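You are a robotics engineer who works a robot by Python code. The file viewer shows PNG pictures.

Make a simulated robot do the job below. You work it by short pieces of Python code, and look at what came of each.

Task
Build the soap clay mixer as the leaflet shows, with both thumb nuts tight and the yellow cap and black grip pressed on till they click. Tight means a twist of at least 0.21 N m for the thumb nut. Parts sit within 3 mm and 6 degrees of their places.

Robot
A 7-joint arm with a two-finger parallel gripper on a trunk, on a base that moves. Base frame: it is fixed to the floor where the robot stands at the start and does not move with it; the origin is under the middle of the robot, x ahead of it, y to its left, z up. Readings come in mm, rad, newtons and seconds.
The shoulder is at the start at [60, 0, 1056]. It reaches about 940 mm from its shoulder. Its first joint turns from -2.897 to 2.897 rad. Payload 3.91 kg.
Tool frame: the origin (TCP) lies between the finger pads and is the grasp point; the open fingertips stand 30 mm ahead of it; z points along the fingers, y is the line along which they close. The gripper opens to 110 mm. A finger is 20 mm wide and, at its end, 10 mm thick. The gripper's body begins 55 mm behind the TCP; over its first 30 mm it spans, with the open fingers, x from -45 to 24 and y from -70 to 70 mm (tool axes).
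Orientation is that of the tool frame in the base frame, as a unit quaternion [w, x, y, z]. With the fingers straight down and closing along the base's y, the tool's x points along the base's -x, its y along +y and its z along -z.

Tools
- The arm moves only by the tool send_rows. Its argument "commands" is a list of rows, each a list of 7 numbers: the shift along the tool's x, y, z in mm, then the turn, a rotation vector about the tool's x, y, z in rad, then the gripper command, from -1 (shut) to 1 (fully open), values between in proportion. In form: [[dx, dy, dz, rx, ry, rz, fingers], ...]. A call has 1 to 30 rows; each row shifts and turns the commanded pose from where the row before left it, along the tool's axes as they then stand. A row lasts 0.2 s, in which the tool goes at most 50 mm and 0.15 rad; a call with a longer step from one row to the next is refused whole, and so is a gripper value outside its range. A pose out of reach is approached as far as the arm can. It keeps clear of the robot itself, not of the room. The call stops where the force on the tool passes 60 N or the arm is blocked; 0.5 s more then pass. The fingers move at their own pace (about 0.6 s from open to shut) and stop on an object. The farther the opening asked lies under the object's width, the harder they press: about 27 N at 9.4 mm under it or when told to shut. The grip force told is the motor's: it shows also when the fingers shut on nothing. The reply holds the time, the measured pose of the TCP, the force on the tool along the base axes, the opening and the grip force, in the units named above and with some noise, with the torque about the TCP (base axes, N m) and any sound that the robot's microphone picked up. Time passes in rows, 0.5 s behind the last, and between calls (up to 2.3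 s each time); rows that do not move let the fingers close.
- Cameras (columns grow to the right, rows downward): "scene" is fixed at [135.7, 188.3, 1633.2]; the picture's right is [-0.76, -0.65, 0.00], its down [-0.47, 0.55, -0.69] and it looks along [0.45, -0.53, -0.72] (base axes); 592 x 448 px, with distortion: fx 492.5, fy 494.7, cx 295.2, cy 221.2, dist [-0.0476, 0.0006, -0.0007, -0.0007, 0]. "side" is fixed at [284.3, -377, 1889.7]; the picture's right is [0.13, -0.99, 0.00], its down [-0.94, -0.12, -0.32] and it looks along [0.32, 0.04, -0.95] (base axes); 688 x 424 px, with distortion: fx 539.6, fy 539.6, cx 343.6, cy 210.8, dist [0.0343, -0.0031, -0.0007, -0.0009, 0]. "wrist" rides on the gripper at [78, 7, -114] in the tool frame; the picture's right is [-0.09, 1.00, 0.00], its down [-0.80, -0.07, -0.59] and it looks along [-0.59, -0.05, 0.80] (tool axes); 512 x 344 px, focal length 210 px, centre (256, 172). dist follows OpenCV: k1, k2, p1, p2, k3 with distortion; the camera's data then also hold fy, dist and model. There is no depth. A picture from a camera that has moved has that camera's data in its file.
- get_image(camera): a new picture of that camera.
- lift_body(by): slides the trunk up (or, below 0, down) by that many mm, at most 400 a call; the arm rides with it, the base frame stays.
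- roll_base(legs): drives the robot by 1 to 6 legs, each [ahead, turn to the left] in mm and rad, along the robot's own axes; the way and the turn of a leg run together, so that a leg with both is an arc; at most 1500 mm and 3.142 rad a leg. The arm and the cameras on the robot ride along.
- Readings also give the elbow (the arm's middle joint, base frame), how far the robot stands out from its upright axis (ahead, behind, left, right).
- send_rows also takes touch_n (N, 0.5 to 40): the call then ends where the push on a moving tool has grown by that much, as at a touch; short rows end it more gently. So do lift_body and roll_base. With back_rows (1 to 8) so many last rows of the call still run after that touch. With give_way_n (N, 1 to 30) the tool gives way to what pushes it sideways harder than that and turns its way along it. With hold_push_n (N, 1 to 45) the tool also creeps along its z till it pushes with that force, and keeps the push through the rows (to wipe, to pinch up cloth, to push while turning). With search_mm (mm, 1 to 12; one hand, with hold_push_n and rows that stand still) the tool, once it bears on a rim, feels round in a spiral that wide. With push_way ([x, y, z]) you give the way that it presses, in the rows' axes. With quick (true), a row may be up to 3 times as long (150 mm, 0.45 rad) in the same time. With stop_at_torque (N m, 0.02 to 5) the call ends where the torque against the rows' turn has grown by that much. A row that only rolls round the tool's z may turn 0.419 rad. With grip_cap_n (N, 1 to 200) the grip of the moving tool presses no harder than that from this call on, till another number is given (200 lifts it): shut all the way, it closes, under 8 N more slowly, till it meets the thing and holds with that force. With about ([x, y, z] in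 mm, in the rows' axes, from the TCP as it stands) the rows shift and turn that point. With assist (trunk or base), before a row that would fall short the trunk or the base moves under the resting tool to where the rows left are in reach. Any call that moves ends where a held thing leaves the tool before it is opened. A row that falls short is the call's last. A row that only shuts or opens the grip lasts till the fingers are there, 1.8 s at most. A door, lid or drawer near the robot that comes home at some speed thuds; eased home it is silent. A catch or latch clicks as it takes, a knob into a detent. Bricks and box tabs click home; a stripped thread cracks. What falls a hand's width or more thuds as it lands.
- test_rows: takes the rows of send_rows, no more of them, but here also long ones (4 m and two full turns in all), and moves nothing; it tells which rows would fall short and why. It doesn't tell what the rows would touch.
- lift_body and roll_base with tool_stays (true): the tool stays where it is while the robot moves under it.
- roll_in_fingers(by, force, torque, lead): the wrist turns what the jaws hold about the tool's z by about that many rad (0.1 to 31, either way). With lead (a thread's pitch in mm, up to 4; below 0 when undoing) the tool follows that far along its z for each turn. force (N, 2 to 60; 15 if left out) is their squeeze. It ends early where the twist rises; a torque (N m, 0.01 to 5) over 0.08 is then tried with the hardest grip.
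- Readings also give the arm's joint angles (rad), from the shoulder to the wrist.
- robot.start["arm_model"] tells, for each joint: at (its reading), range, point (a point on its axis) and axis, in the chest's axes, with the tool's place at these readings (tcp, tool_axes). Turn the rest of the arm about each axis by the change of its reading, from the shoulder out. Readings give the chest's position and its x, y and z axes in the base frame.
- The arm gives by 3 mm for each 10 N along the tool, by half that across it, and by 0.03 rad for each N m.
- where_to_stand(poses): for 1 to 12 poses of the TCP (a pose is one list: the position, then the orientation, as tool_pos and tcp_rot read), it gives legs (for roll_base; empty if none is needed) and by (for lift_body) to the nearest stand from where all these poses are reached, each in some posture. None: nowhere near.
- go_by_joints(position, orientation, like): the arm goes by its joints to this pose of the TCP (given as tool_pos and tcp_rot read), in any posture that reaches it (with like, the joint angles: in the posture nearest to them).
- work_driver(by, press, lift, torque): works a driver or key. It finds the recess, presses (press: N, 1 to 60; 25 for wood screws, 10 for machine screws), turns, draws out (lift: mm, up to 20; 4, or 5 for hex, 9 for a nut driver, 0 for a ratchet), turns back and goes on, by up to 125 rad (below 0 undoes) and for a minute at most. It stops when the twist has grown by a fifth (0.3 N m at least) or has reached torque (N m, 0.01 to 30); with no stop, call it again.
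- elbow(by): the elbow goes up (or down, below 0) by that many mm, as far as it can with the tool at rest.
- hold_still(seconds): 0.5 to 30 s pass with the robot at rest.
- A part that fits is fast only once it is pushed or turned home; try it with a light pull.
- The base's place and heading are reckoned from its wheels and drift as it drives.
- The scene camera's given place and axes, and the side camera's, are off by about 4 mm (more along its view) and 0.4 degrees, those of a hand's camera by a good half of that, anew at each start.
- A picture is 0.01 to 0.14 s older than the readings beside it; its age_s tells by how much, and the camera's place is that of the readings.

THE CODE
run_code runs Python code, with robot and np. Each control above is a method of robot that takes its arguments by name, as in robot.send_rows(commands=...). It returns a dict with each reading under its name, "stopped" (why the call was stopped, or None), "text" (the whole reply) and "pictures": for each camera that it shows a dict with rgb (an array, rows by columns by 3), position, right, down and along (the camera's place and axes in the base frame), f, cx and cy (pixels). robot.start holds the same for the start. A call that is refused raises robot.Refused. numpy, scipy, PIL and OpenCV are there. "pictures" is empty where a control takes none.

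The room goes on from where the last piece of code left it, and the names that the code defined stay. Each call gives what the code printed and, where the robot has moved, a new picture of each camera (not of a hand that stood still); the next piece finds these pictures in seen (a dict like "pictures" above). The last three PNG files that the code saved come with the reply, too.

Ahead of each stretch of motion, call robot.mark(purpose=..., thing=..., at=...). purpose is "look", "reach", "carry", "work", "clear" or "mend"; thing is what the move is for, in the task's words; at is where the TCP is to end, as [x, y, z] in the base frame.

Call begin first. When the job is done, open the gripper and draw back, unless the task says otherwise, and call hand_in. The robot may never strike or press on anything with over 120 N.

Request:
begin()

```text
The code runs in /workdir/runs/start0.
t: 0.0
tool_pos: [194.1, -400.3, 1176.7]
tcp_rot: [0.001, 0.002, 1.0, -0.001]
ft_force: [-0.5, 1.0, -0.8]
moment: [0.01, 0.03, -0.01]
grip_width: 109.9
grip_force: 0.1
joint angles: [-0.789, -0.801, -1.304, 1.724, -0.77, 1.649, -0.485]
elbow: [-102.4, -215.1, 1325.7]
trunk travel left (down, up): [-501.0, 109.0]
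robot x, y, heading: [1.4, 0.7, 0.0]
stands out: [250.0, 250.0, 258.0, 470.0]
chest position: [0.0, 0.9, 1056.2]
chest axes: [[1.0, 0.0, 0.0], [0.0, 1.0, 0.0001], [0.0, -0.0001, 1.0]]
at 0 s; pictures: scene, wrist, side
```

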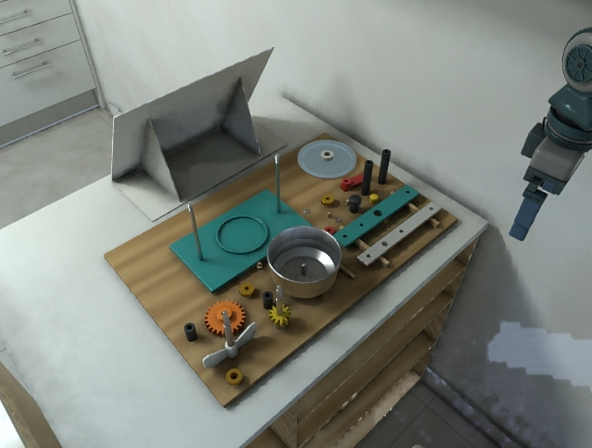

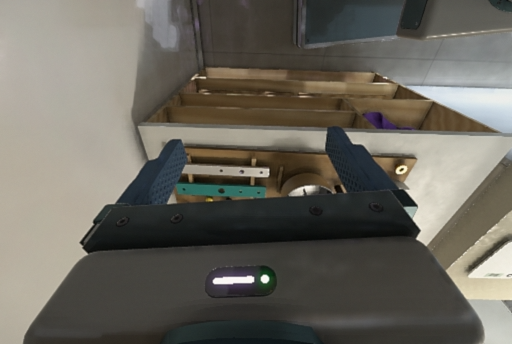

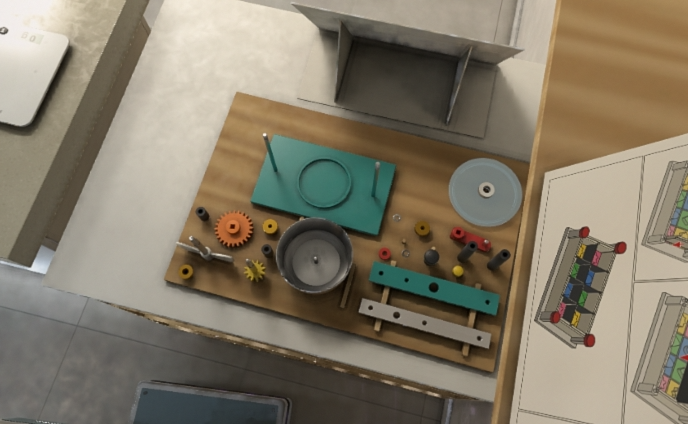

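```python
from PIL import Image
import cv2, os
print(os.getcwd(), os.listdir('.'))
print(robot.start.keys())
for k,v in robot.start.items():
    if k not in('pictures',): print(k, v)
for k,p in robot.start['pictures'].items():
    print(k,{a:(b if a!='rgb' else b.shape) for a,b in p.items()})
def save(rgb,name,box=None,s=3):
    im=Image.fromarray(np.asarray(rgb).astype(np.uint8))
    if box: im=im.crop(box)
    im=im.resize((int(im.width*s),int(im.height*s)),Image.LANCZOS); im.save(name)
P=robot.start['pictures']
save(P['scene']['rgb'],'a.png',None,2.5)
save(P['side']['rgb'],'b.png',None,2.3)
save(P['wrist']['rgb'],'c.png',None,2.5)
```

```text
/workdir/runs/start0 ['now.json', '.link', '.new', '.mark', '.shown', 'printed.txt', 'pics']
dict_keys(['stopped', 'text', 't', 'tool_pos', 'tcp_rot', 'ft_force', 'moment', 'grip_width', 'grip_force', 'joint angles', 'elbow', 'trunk travel left (down, up)', 'robot x, y, heading', 'stands out', 'chest position', 'chest axes', 'pictures', 'arm_model'])
stopped None
text t: 0.0
tool_pos: [194.1, -400.3, 1176.7]
tcp_rot: [0.001, 0.002, 1.0, -0.001]
ft_force: [-0.5, 1.0, -0.8]
moment: [0.01, 0.03, -0.01]
grip_width: 109.9
grip_force: 0.1
joint angles: [-0.789, -0.801, -1.304, 1.724, -0.77, 1.649, -0.485]
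elbow: [-102.4, -215.1, 1325.7]
trunk travel left (down, up): [-501.0, 109.0]
robot x, y, heading: [1.4, 0.7, 0.0]
stands out: [250.0, 250.0, 258.0, 470.0]
chest position: [0.0, 0.9, 1056.2]
chest axes: [[1.0, 0.0, 0.0], [0.0, 1.0, 0.0001], [0.0, -0.0001, 1.0]]
t 0.0
tool_pos [194.1, -400.3, 1176.7]
tcp_rot [0.001, 0.002, 1.0, -0.001]
ft_force [-0.5, 1.0, -0.8]
moment [0.01, 0.03, -0.01]
grip_width 109.9
grip_force 0.1
joint angles [-0.789, -0.801, -1.304, 1.724, -0.77, 1.649, -0.485]
elbow [-102.4, -215.1, 1325.7]
trunk travel left (down, up) [-501.0, 109.0]
robot x, y, heading [1.4, 0.7, 0.0]
stands out [250.0, 250.0, 258.0, 470.0]
chest position [0.0, 0.9, 1056.2]
chest axes [[1.0, 0.0, 0.0], [0.0, 1.0, 0.0001], [0.0, -0.0001, 1.0]]
arm_model {'at': [-0.78837, -0.8018, -1.30359, 1.72404, -0.76986, 1.65021, -0.48503], 'range': [[-2.86234, 2.86234], [-1.46608, 2.05949], [-2.56563, 2.56563], [0.03491, 2.56563], [-2.86234, 2.86234], [-2.00713, 2.00713], [-3.00197, 3.00197]], 'point': [[60.0, 0.1, -159.9], [60.0, 0.1, 0.1], [2.3, -58.0, 79.3], [-101.7, -214.3, 271.5], [-17.2, -288.7, 307.7], [192.5, -399.4, 327.1], [192.6, -399.6, 257.1]], 'axis': [[0.0, -0.0001, -1.0], [-0.7092, 0.705, 0.0], [-0.5066, -0.5095, 0.6955], [0.2856, 0.662, 0.693], [0.8813, -0.4655, 0.0815], [0.4671, 0.8842, -0.001], [0.0015, -0.0019, -1.0]], 'slides': [False, False, False, False, False, False, False], 'tcp': [192.8, -399.8, 122.1], 'tool_axes': [[-1.0, 0.0011, -0.0015], [0.0011, 1.0, -0.0019], [0.0015, -0.0019, -1.0]]}
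scene {'position': array([ 135.7,  188.3, 1633.2]), 'right': array([-0.7596, -0.6504,  0.    ]), 'down': array([-0.4697,  0.5486, -0.6917]), 'along': array([ 0.4498, -0.5254, -0.7222]), 'f': 492.5, 'cx': 295.2, 'cy': 221.2, 'fy': 494.7, 'dist': array([-0.0476,  0.0006, -0.0007, -0.0007,  0.    ]), 'model': 'radial', 'age_s': 0.047, 'rgb': (448, 592, 3)}
wrist {'position': array([ 115.1, -393.1, 1293.4]), 'right': array([ 8.760e-02,  9.961e-01, -4.000e-04]), 'down': array([ 0.8001, -0.0701,  0.5958]), 'along': array([ 0.5935, -0.0524, -0.8032]), 'f': 209.8, 'cx': 256.0, 'cy': 172.0, 'age_s': 0.045, 'rgb': (344, 512, 3)}
side {'position': array([ 284.3, -377. , 1889.7]), 'right': array([ 0.126, -0.992,  0.   ]), 'down': array([-0.9402, -0.1194, -0.3191]), 'along': array([ 0.3166,  0.0402, -0.9477]), 'f': 539.6, 'cx': 343.6, 'cy': 210.8, 'fy': 539.6, 'dist': array([ 0.0343, -0.0031, -0.0007, -0.0009,  0.    ]), 'model': 'radial', 'age_s': 0.045, 'rgb': (424, 688, 3)}
at 0 s; pictures: a.png, b.png, c.png
```

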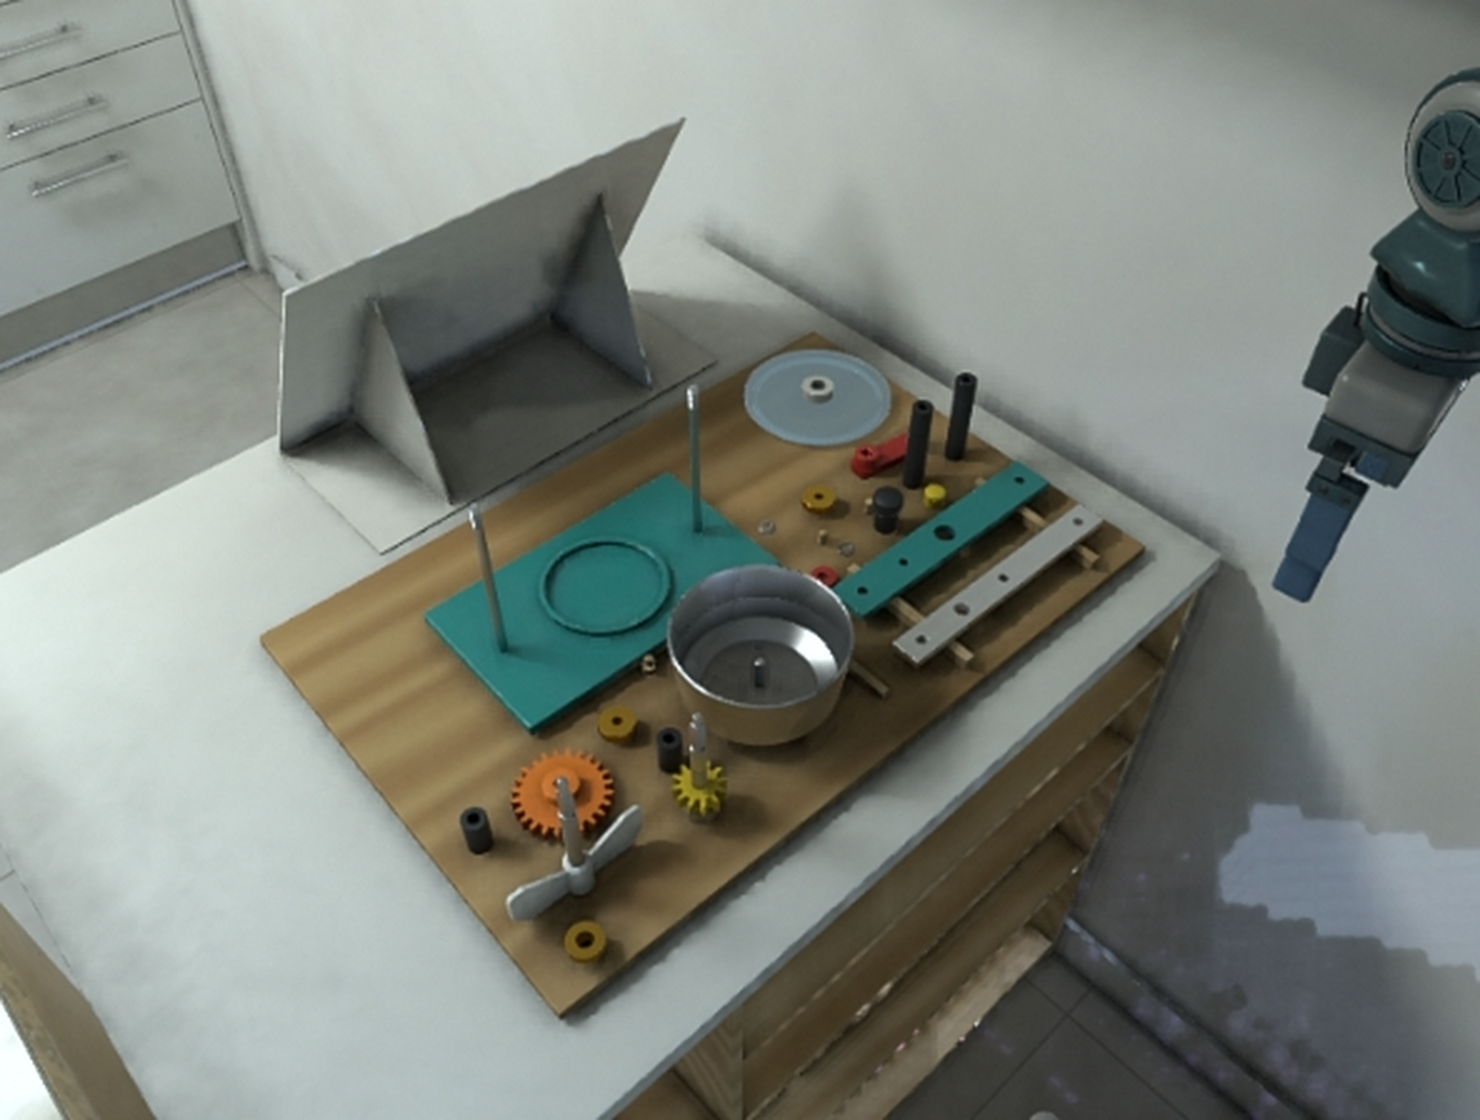

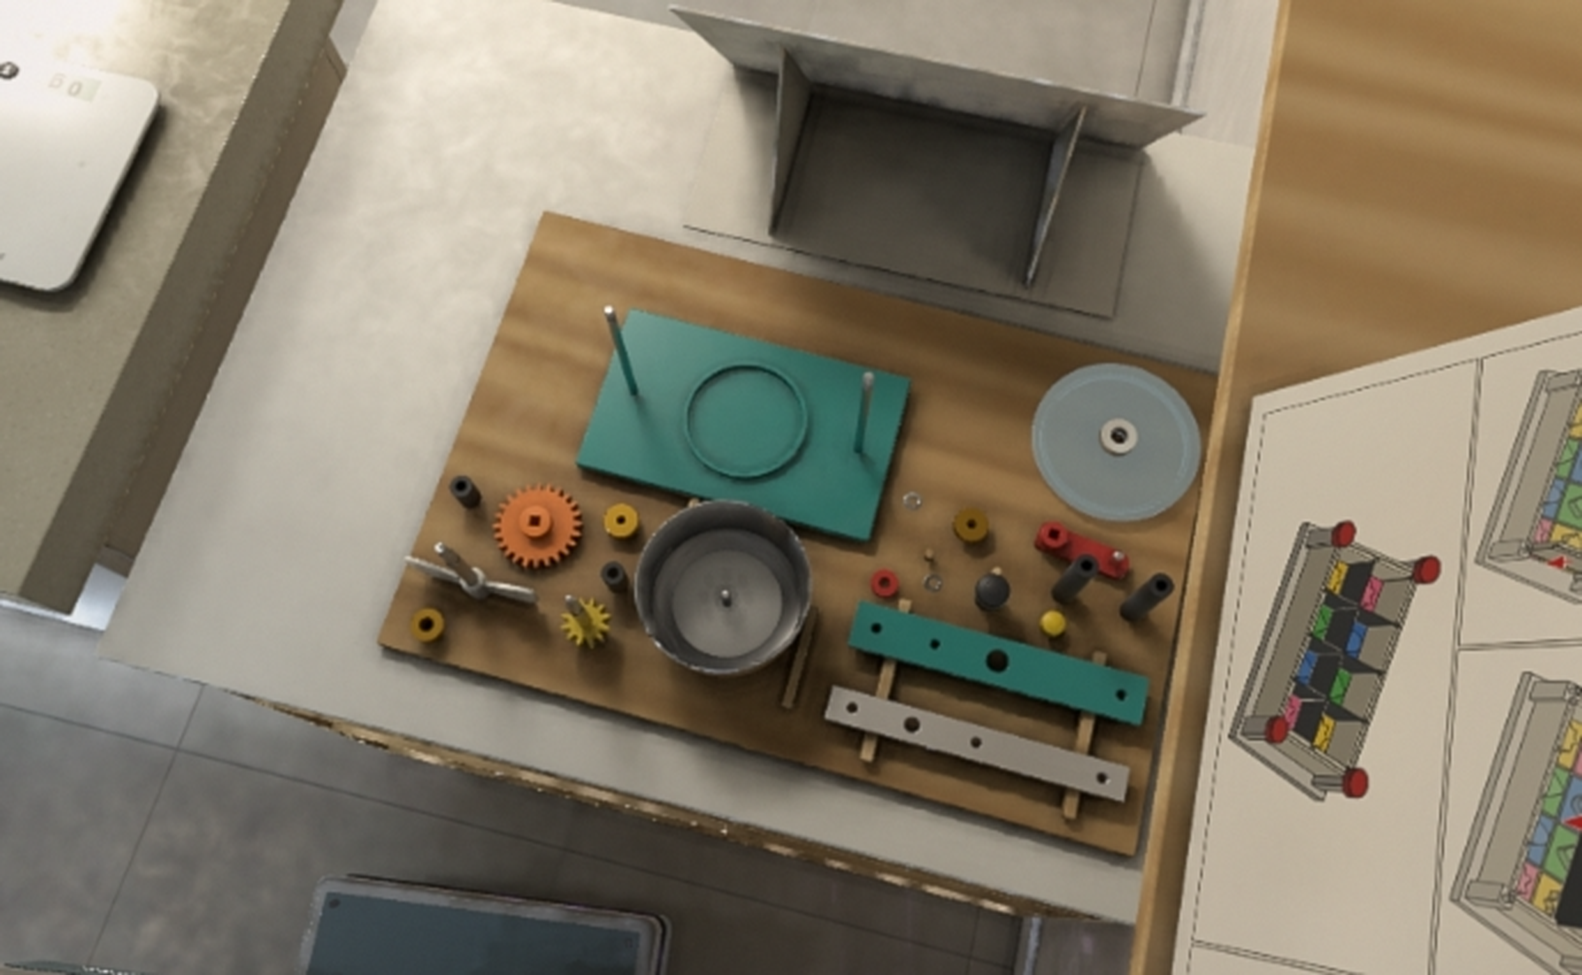

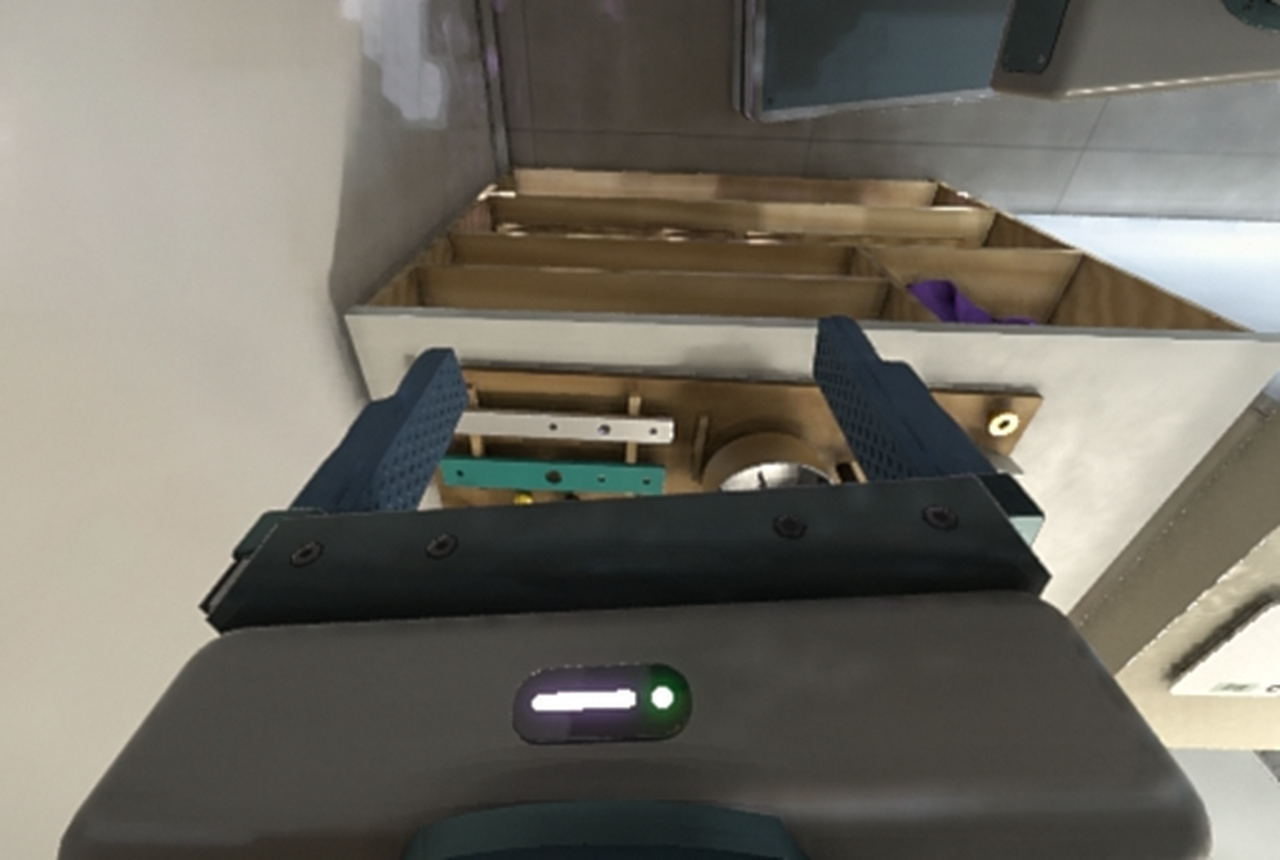

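```python
from scipy.spatial.transform import Rotation as Rot
from scipy.optimize import least_squares
np.set_printoptions(precision=2,suppress=True,linewidth=160)
def camR(c): return np.array([c['right'],c['down'],c['along']],float)
def KK(c): return np.array([[c['f'],0,c['cx']],[0,c.get('fy',c['f']),c['cy']],[0,0,1.]])
def ray(c,u,v):
    d=np.array(c.get('dist',np.zeros(5)),float)
    xy=cv2.undistortPoints(np.array([[[u,v]]],float),KK(c),d)[0,0]
    r=camR(c).T@np.array([xy[0],xy[1],1.]); return r/np.linalg.norm(r)
def proj(c,p):
    p=np.atleast_2d(np.array(p,float)); q=(p-c['position'])@camR(c).T
    x=q[:,0]/q[:,2]; y=q[:,1]/q[:,2]
    k1,k2,p1,p2,k3=c.get('dist',np.zeros(5)); r2=x*x+y*y; s=1+k1*r2+k2*r2**2+k3*r2**3
    xd=x*s+2*p1*x*y+p2*(r2+2*x*x); yd=y*s+p1*(r2+2*y*y)+2*p2*x*y
    return np.c_[c['f']*xd+c['cx'],c.get('fy',c['f'])*yd+c['cy']]
def onz(c,u,v,z):
    r=ray(c,u,v); return c['position']+r*(z-c['position'][2])/r[2]
def tri(*obs):
    A=np.zeros((3,3));b=np.zeros(3)
    for c,u,v in obs:
        r=ray(c,u,v);M=np.eye(3)-np.outer(r,r);A+=M;b+=M@c['position']
    p=np.linalg.solve(A,b)
    return p,[float(np.round(np.linalg.norm(np.cross(p-c['position'],ray(c,u,v))),1)) for c,u,v in obs]
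def grab(cam,n=6):
    acc=[];
    for i in range(n):
        r=robot.get_image(camera=cam); c=r['pictures'][cam]; acc.append(c['rgb'].astype(float))
    c=dict(c); c['rgb']=np.clip(np.mean(acc,0)+.5,0,255).astype(np.uint8); c['std']=np.std(acc,0).mean(); c['t']=r.get('t'); return c
SC0=grab('scene',6); SD0=grab('side',6)
print(SC0['std'],SD0['std'],SC0['t'],SD0['t'])
def T(a,b): return tri((SC0,a[0]/2.5-.5,a[1]/2.5-.5),(SD0,b[0]/2.3-.5,b[1]/2.3-.5))
for n,a,b in [('leaf top L',(285,293),(672,8)),('leaf top R',(684,119),(1203,116)),('leaf bot L',(280,452),(735,68)),('foot L',(382,552),(685,227)),('foot R',(716,363),(1113,318)),
 ('board FL',(262,638),(546,212)),('board NL',(563,1016),(379,643)),('board NR',(1144,548),(1134,853)),
 ('base FL',(426,615),(631,310)),('base FR',(670,473),(909,378)),('base NL',(531,724),(578,464)),
 ('postL top',(475,508),(610,311)),('postL bot',(502,650),(633,393)),('postR top',(692,388),(869,376)),('postR bot',(697,531),(860,452)),('lid',(817,385),(1119,436))]:
    print(n,*T(a,b))
save(SC0['rgb'],'a.png',(150,230,330,410),7)
save(SC0['rgb'],'b.png',(280,120,460,300),7)
save(SD0['rgb'],'c.png',(160,190,360,320),7)
```

```text
0.6914709692628717 0.6631707082999933 None None
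leaf top L [ 939.01 -198.77 1077.29] [0.8, 0.8]
leaf top R [ 892.42 -616.43 1076.28] [1.2, 1.2]
leaf bot L [1088.8  -215.74  812.3 ] [1.9, 1.9]
foot L [ 896.33 -193.93  815.82] [0.8, 0.8]
foot R [ 856.33 -616.39  805.52] [1.4, 1.4]
board FL [890.59 -58.61 820.97] [0.9, 0.9]
board NL [451.88   3.36 824.16] [1.3, 1.3]
board NR [ 361.59 -651.18  821.64] [1.1, 1.1]
base FL [ 789.2  -161.43  837.27] [0.5, 0.5]
base FR [ 751.13 -427.03  839.6 ] [1.5, 1.5]
base NL [ 631.41 -140.29  843.1 ] [1.0, 1.0]
postL top [ 706.73 -179.09 1003.19] [0.3, 0.3]
postL bot [ 706.64 -177.01  840.42] [1.1, 1.1]
postR top [ 678.55 -387.55 1002.29] [0.7, 0.7]
postR bot [ 678.21 -388.96  836.19] [2.0, 2.0]
lid [ 719.44 -618.31  844.59] [1.9, 1.9]
at 0 s; pictures: a.png, b.png, c.png
```

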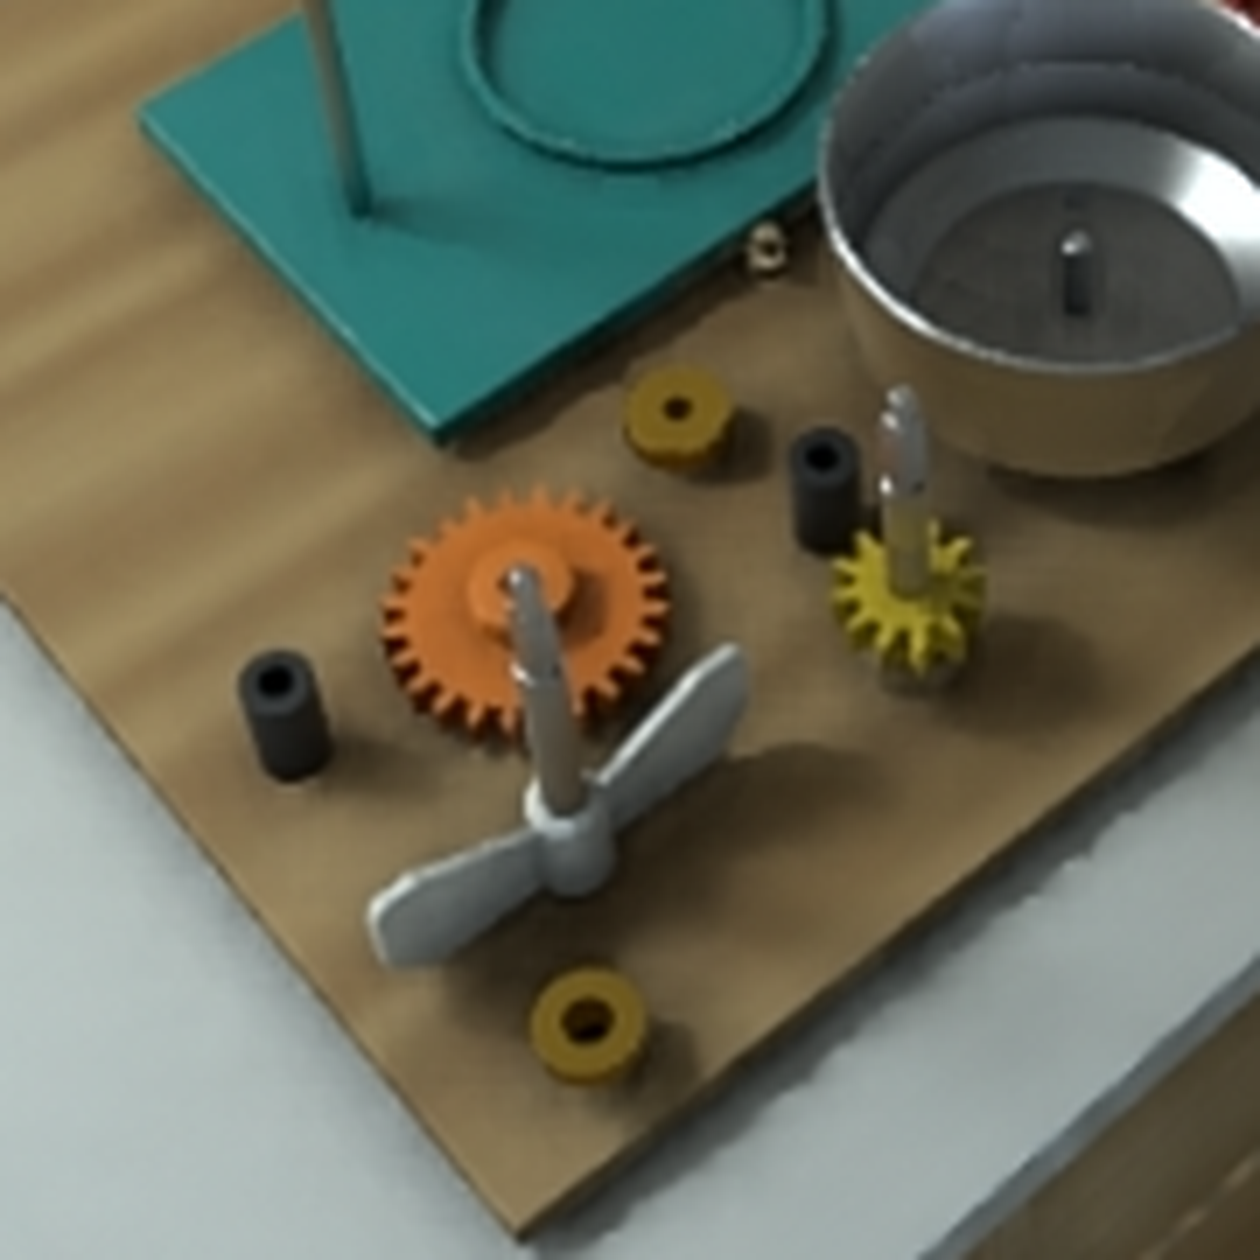

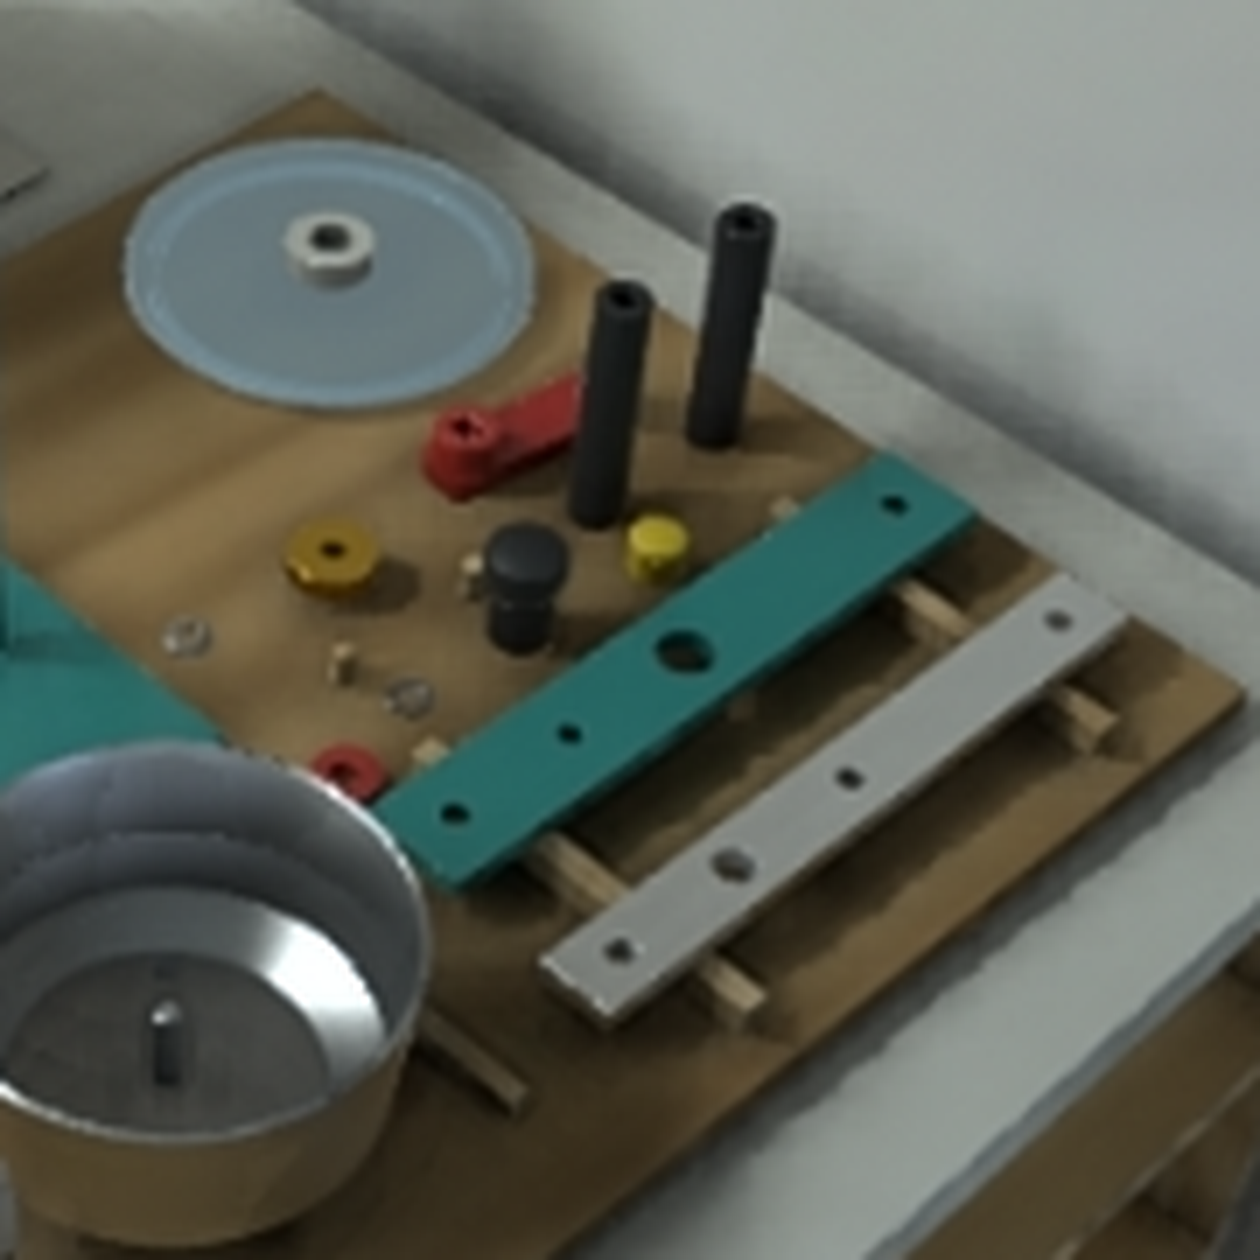

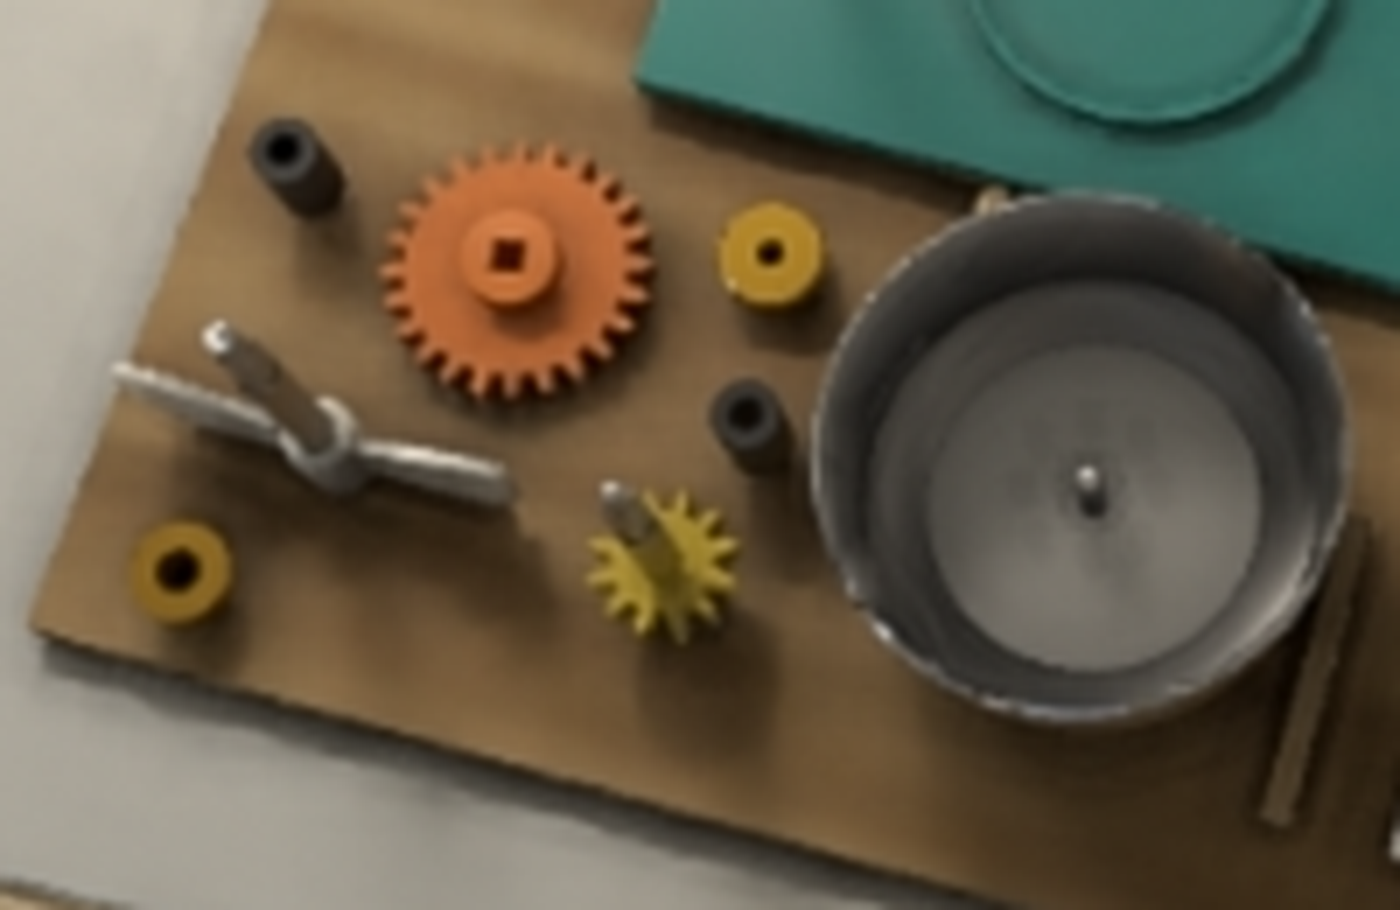

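```python
W0=grab('wrist',6)
zt=809
print('side table corners')
for n,(u,v) in dict(NL=(100,655),FL=(380,0),far=(1240,145),near=(1130,920),near2=(600,793),base_r=(668,920),base_l=(320,880)).items():
    print(n,onz(SD0,u/2.3-.5,v/2.3-.5,zt))
for n,(u,v) in dict(NR=(1220,560),FR=(705,237),far=(0,573),near=(600,1120)).items():
    print('sc',n,onz(SC0,u/2.5-.5,v/2.5-.5,zt))
for n,(u,v) in dict(NR=(348,315),near=(1280,335)).items():
    print('wr',n,onz(W0,u/2.5-.5,v/2.5-.5,zt))
print('floor')
for n,(u,v) in dict(shelfR=(510,170),shelfL=(935,180),wall=(485,0)).items():
    print('wr',n,onz(W0,u/2.5-.5,v/2.5-.5,0))
for n,(u,v) in dict(shelfR=(1055,950),wall=(1330,1120),kitchenR=(245,265),kitchenL=(0,372)).items():
    print('sc',n,onz(SC0,u/2.5-.5,v/2.5-.5,0))
for z in (750,850,900,950):
    print(z,'other table: side',onz(SD0,290/2.3,0,z),onz(SD0,0,590/2.3,z),'scene',onz(SC0,0,965/2.5,z),onz(SC0,110/2.5,1120/2.5,z),'wrist',onz(W0,1280/2.5,485/2.5,z),onz(W0,1115/2.5,675/2.5,z))
save(SD0['rgb'],'a.png',(0,0,230,424),3)
save(SC0['rgb'],'b.png',(0,0,300,448),3)
save(SD0['rgb'],'c.png',(340,140,540,380),6)
```

```text
side table corners
NL [415.69 244.97 809.  ]
FL [1123.28  163.25  809.  ]
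far [1060.77 -733.12  809.  ]
near [ 308.5  -653.25  809.  ]
near2 [ 352.99 -205.12  809.  ]
base_r [ 260.43 -278.26  809.  ]
base_l [256.44  10.73 809.  ]
sc NR [ 304.4  -696.45  809.  ]
sc FR [1031.75 -793.5   809.  ]
sc far [1154.48   53.63  809.  ]
sc near [388.08  32.37 809.  ]
wr NR [ 305.33 -700.72  809.  ]
wr near [408.68 229.52 809.  ]
floor
wr shelfR [ 318.61 -706.78    0.  ]
wr shelfL [423.11 247.23   0.  ]
wr wall [  24.62 -684.7     0.  ]
sc shelfR [ 310.89 -703.89    0.  ]
sc wall [ -88.54 -729.46    0.  ]
sc kitchenR [2672.9  -955.16    0.  ]
sc kitchenL [2733.98 -366.62    0.  ]
750 other table: side [1154.2   288.33  750.  ] [469.95 386.31 750.  ] scene [831.73 244.14 750.  ] [663.34 248.77 750.  ] wrist [690.08 454.17 750.  ] [1197.82  452.07  750.  ]
850 other table: side [1077.87  229.95  850.  ] [453.66 319.34 850.  ] scene [752.93 237.82 850.  ] [603.6  241.92 850.  ] wrist [584.27 298.25 850.  ] [998.57 296.53 850.  ]
900 other table: side [1039.71  200.76  900.  ] [445.52 285.85 900.  ] scene [713.52 234.66 900.  ] [573.72 238.5  900.  ] wrist [531.36 220.29 900.  ] [898.94 218.77 900.  ]
950 other table: side [1001.55  171.58  950.  ] [437.37 252.36 950.  ] scene [674.12 231.5  950.  ] [543.85 235.08 950.  ] wrist [478.46 142.33 950.  ] [799.32 141.   950.  ]
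at 0 s; pictures: a.png, b.png, c.png
```

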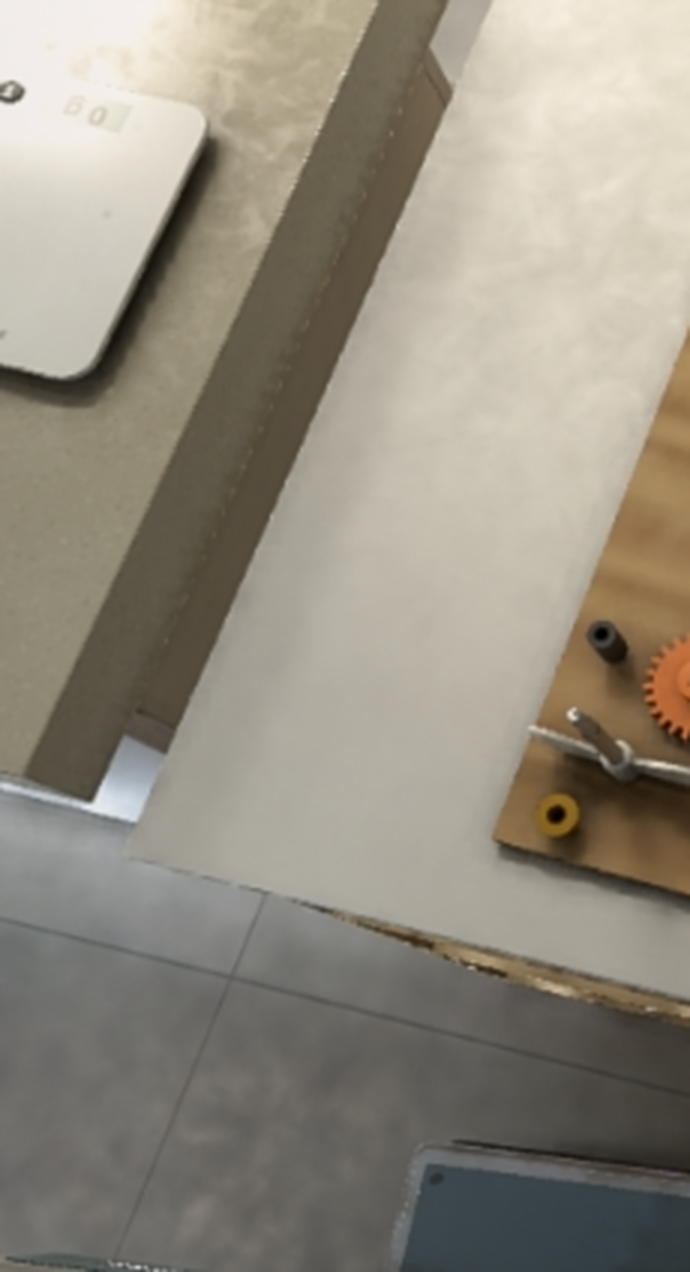

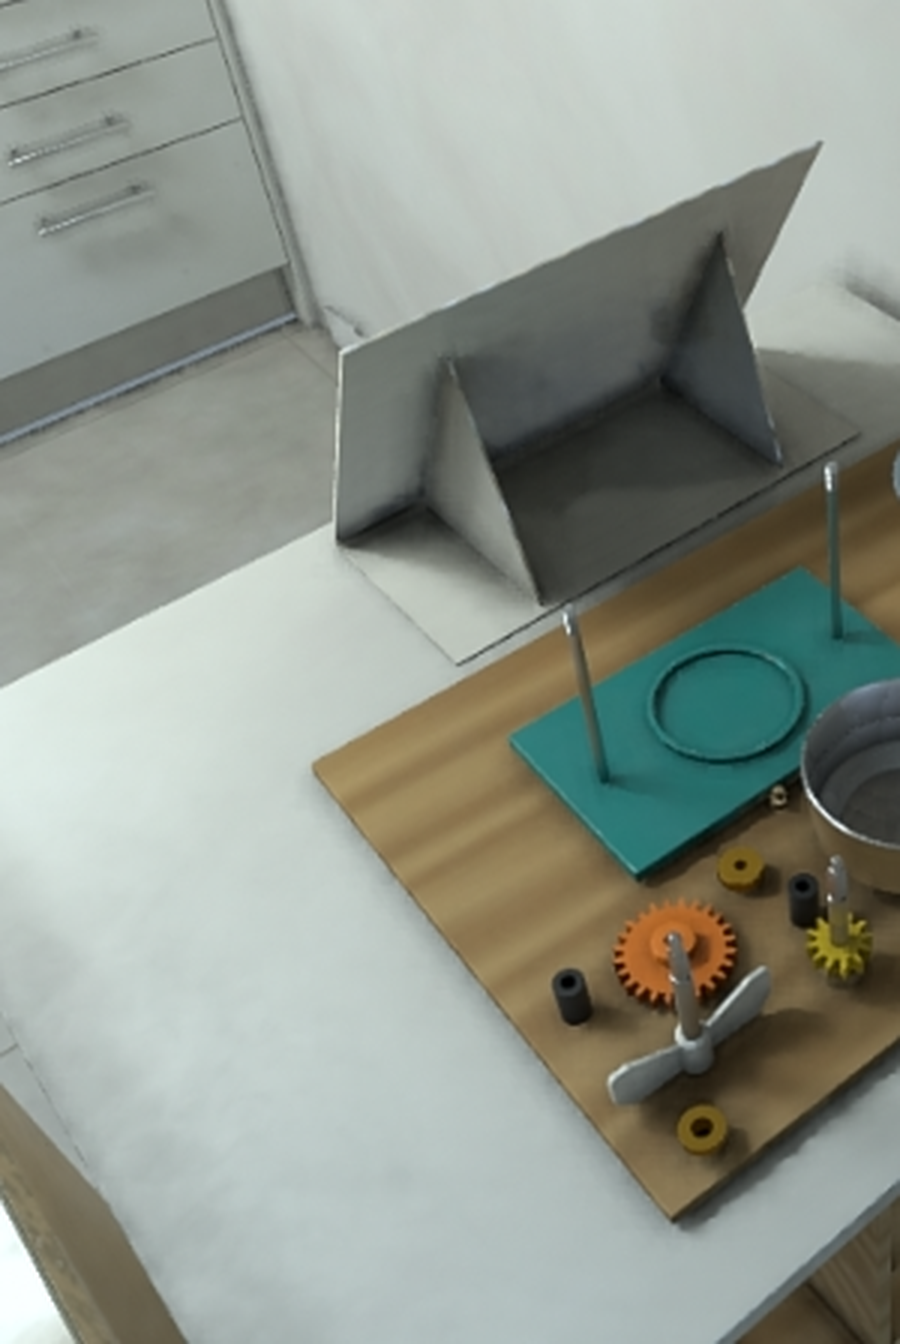

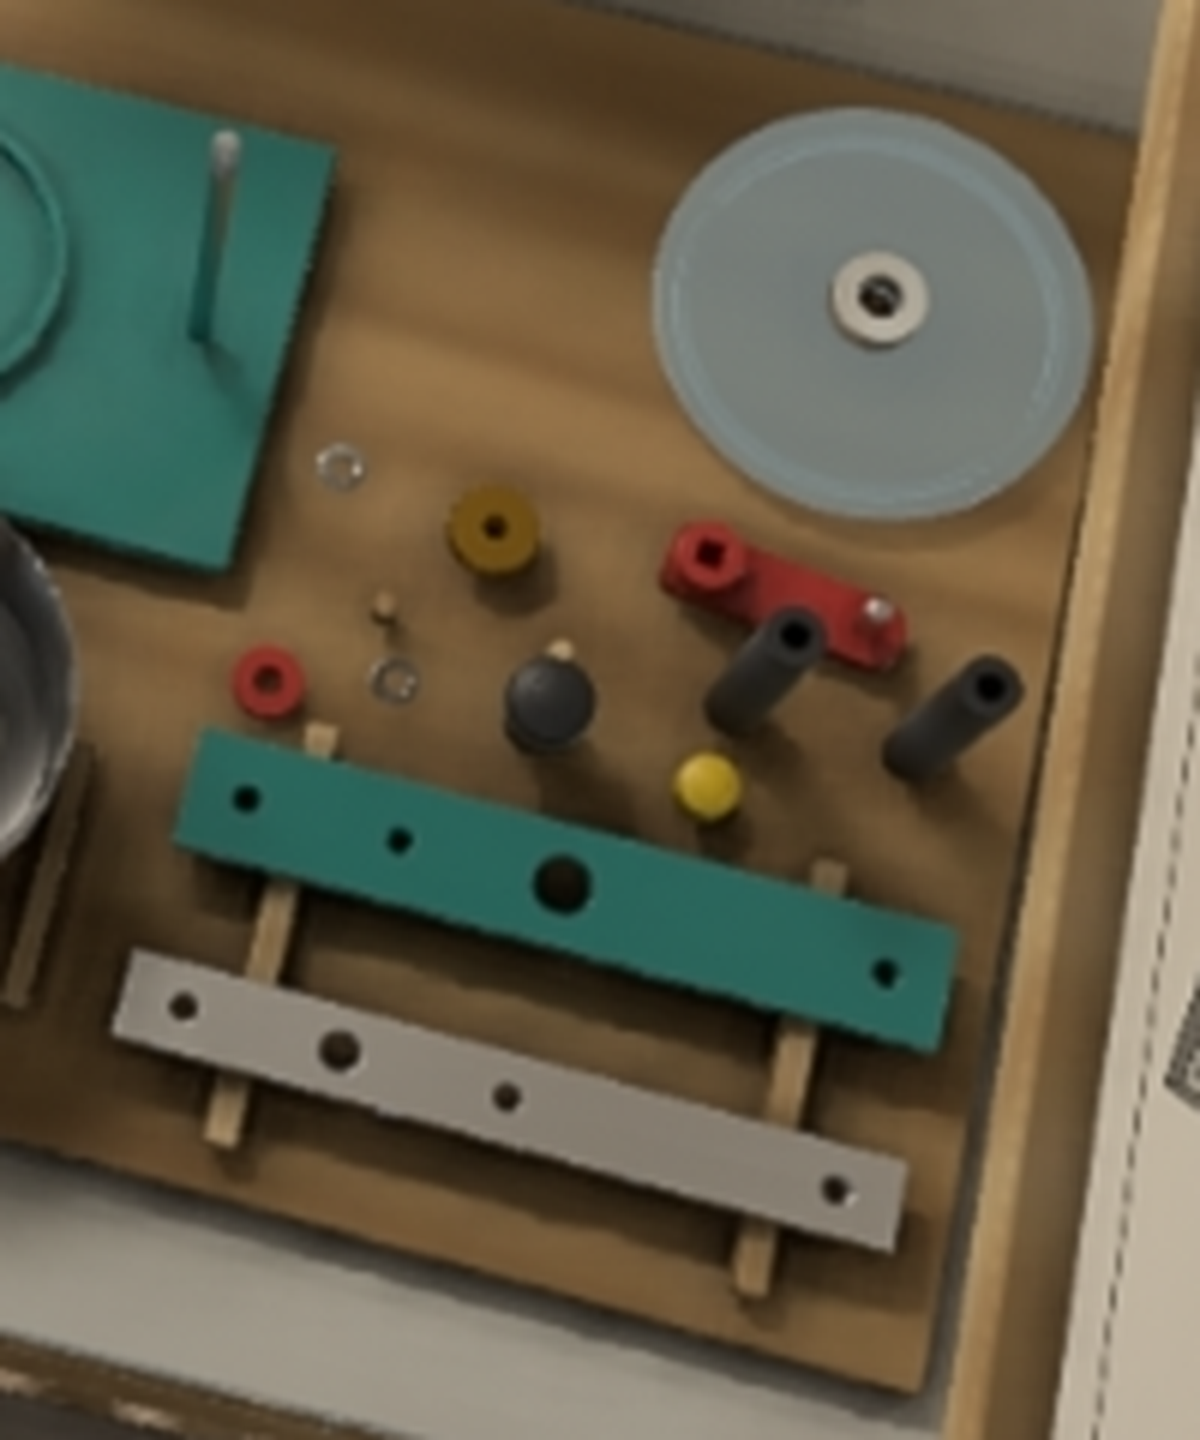

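```python
S=dict(robot.start)
def q2R(q): return Rot.from_quat([q[1],q[2],q[3],q[0]]).as_matrix()
def R2q(R):
    q=Rot.from_matrix(R).as_quat(); return [float(q[3]),float(q[0]),float(q[1]),float(q[2])]
def Rz(a): return Rot.from_euler('z',a,degrees=True).as_matrix()
def Ry(a): return Rot.from_euler('y',a,degrees=True).as_matrix()
def Rx(a): return Rot.from_euler('x',a,degrees=True).as_matrix()
RD=np.diag([-1.,1,-1])
def down(yaw=0,pitch=0): return Rz(yaw)@Ry(-pitch)@RD   # pitch>0: fingers lean ahead
def upd(r):
    global S
    S=r; return r
def pose(): return np.array(S['tool_pos'],float),q2R(S['tcp_rot'])
def g(w): return float(np.clip(w/55.-1,-1,1))
GR=[1.0]
def show(r=None,full=False):
    r=r or S
    if full: print(r['text']); return
    R=q2R(r['tcp_rot'])
    print('t',r['t'],'pos',r['tool_pos'],'z',np.round(R[:,2],3).tolist(),'yaw %.1f'%np.degrees(np.arctan2(-R[0,1],R[1,1])),'F',r['ft_force'],'M',r['moment'],'w',r['grip_width'],r['grip_force'],'| stop:',r['stopped'],'| q',r['joint angles'],'elb',r['elbow'])
    known=('t:','tool_pos','tcp_rot','ft_force','moment:','grip_width','grip_force','joint angles','elbow','trunk travel','robot x','stands out','chest')
    ex=[l for l in r['text'].split('\n') if not l.startswith(known)]
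    if ex: print('   >>',' / '.join(ex))
def poses2rows(p,R,seq):
    rows=[]
    for pp,RR,gg in seq:
        d=R.T@(pp-p); rv=Rot.from_matrix(R.T@RR).as_rotvec()
        rows.append([float(x) for x in (*d,*rv,gg)]); p,R=pp,RR
    return rows
def path(wps,v=45,w=0.13,p0=None,R0=None,g0=None,blend=0,ease=True):
    """wps: list of (pos,R or None,grip or None); one flowing path, returns list of poses"""
    p,R=pose()
    if p0 is not None: p=np.array(p0,float)
    if R0 is not None: R=R0
    gg=GR[0] if g0 is None else g0
    Pp=[p];Rr=[R];Gg=[gg]
    for wp in wps:
        pp=np.array(wp[0],float); RR=wp[1] if len(wp)>1 and wp[1] is not None else R
        g2=wp[2] if len(wp)>2 and wp[2] is not None else gg
        rv=Rot.from_matrix(R.T@RR).as_rotvec()
        n=max(2,int(max(np.linalg.norm(pp-p)/1.0,np.linalg.norm(rv)/0.003)))
        for i in range(1,n+1):
            s=i/n; Pp.append(p+(pp-p)*s); Rr.append(R@Rot.from_rotvec(rv*s).as_matrix()); Gg.append(gg+(g2-gg)*s)
        p,R,gg=pp,RR,g2
    Pp=np.array(Pp)
    if blend>0 and len(wps)>1:
        k=int(blend); Q=Pp.copy()
        for i in range(len(Pp)):
            m=min(k,i,len(Pp)-1-i); Q[i]=Pp[i-m:i+m+1].mean(0)
        Pp=Q
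    dc=[max(np.linalg.norm(Pp[i+1]-Pp[i])/v,np.arccos(np.clip((np.trace(Rr[i].T@Rr[i+1])-1)/2,-1,1))/w,1e-6) for i in range(len(Pp)-1)]
    c=np.r_[0,np.cumsum(dc)]; L=c[-1]
    if ease and L>1.5:
        n=int(np.ceil(L+1)); st=np.ones(n); st[0]=st[-1]=.5
    else:
        n=max(1,int(np.ceil(L))); st=np.ones(n)
    ss=np.cumsum(st)/st.sum()*L; seq=[]
    for s in ss:
        i=min(len(c)-2,max(0,np.searchsorted(c,s)-1)); f=np.clip((s-c[i])/(c[i+1]-c[i]),0,1)
        seq.append((Pp[i]+(Pp[i+1]-Pp[i])*f,Rr[i]@Rot.from_rotvec(Rot.from_matrix(Rr[i].T@Rr[i+1]).as_rotvec()*f).as_matrix(),float(Gg[i]+(Gg[i+1]-Gg[i])*f)))
    return seq
def send(rows,quiet=False,**kw):
    for i in range(0,len(rows),30):
        r=upd(robot.send_rows(commands=rows[i:i+30],**kw)); GR[0]=rows[i:i+30][-1][6]
        if r['stopped']: break
    if not quiet: show(r)
    return r
def mk(wps,**kw):
    p,R=pose(); return poses2rows(p,R,path(wps,**kw))
def go(wps,v=45,w=0.13,blend=25,test=True,**kw):
    rows=mk(wps,v=v,w=w,blend=blend)
    return send(rows,**kw)
def mark(purpose,thing,at): robot.mark(purpose=purpose,thing=thing,at=[float(x) for x in at])
tp=[340,-80,1270]
rows=mk([(tp,down(0,50),1)])
print(len(rows)); print(robot.test_rows(commands=rows)['text'])
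```

```text
10
every row is in reach
at 0 s; pictures: scene, wrist, side
```

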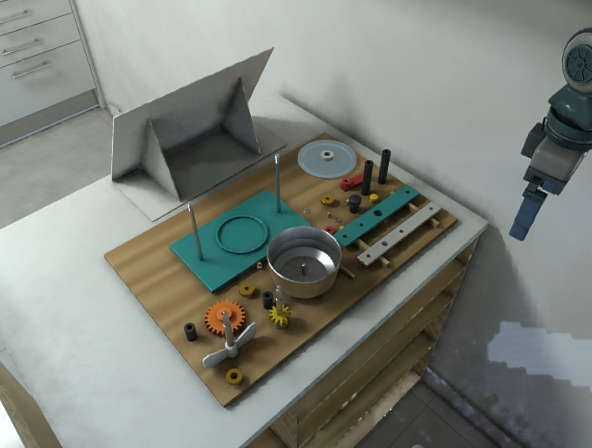

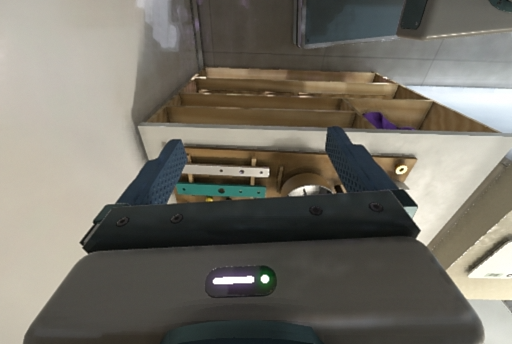

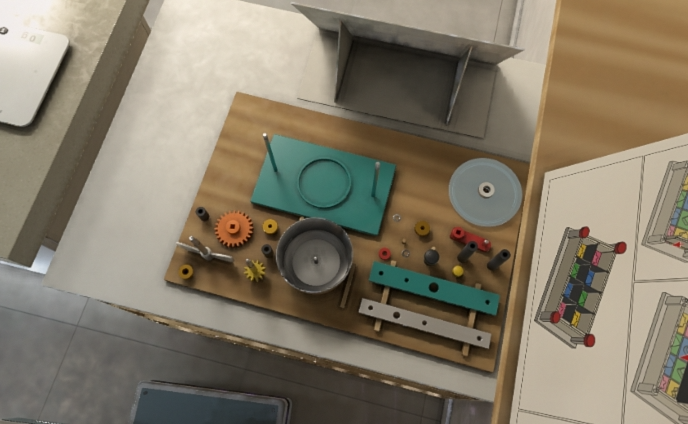

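```python
tp=[400,-80,1230]
mark('look','way round the table to the leaflet',tp)
go([(tp,down(0,50),1)])
W1=grab('wrist',4)
save(W1['rgb'][::-1,::-1],'a.png',None,3)
```

```text
t 2.6 pos [397.9, -78.3, 1230.0] z [0.764, 0.003, -0.645] yaw 0.3 F [0.0, 0.0, 0.4] M [-0.01, 0.01, -0.02] w 109.9 0.1 | stop: None | q [-0.611, -0.688, -0.552, 2.311, -0.621, 0.607, 0.361] elb [-102.6, -141.8, 1368.7]
   >> joints allow a turn about the tool's z of: [0.0, -4.014]
at 3 s; pictures: scene, wrist, side, a.png
```

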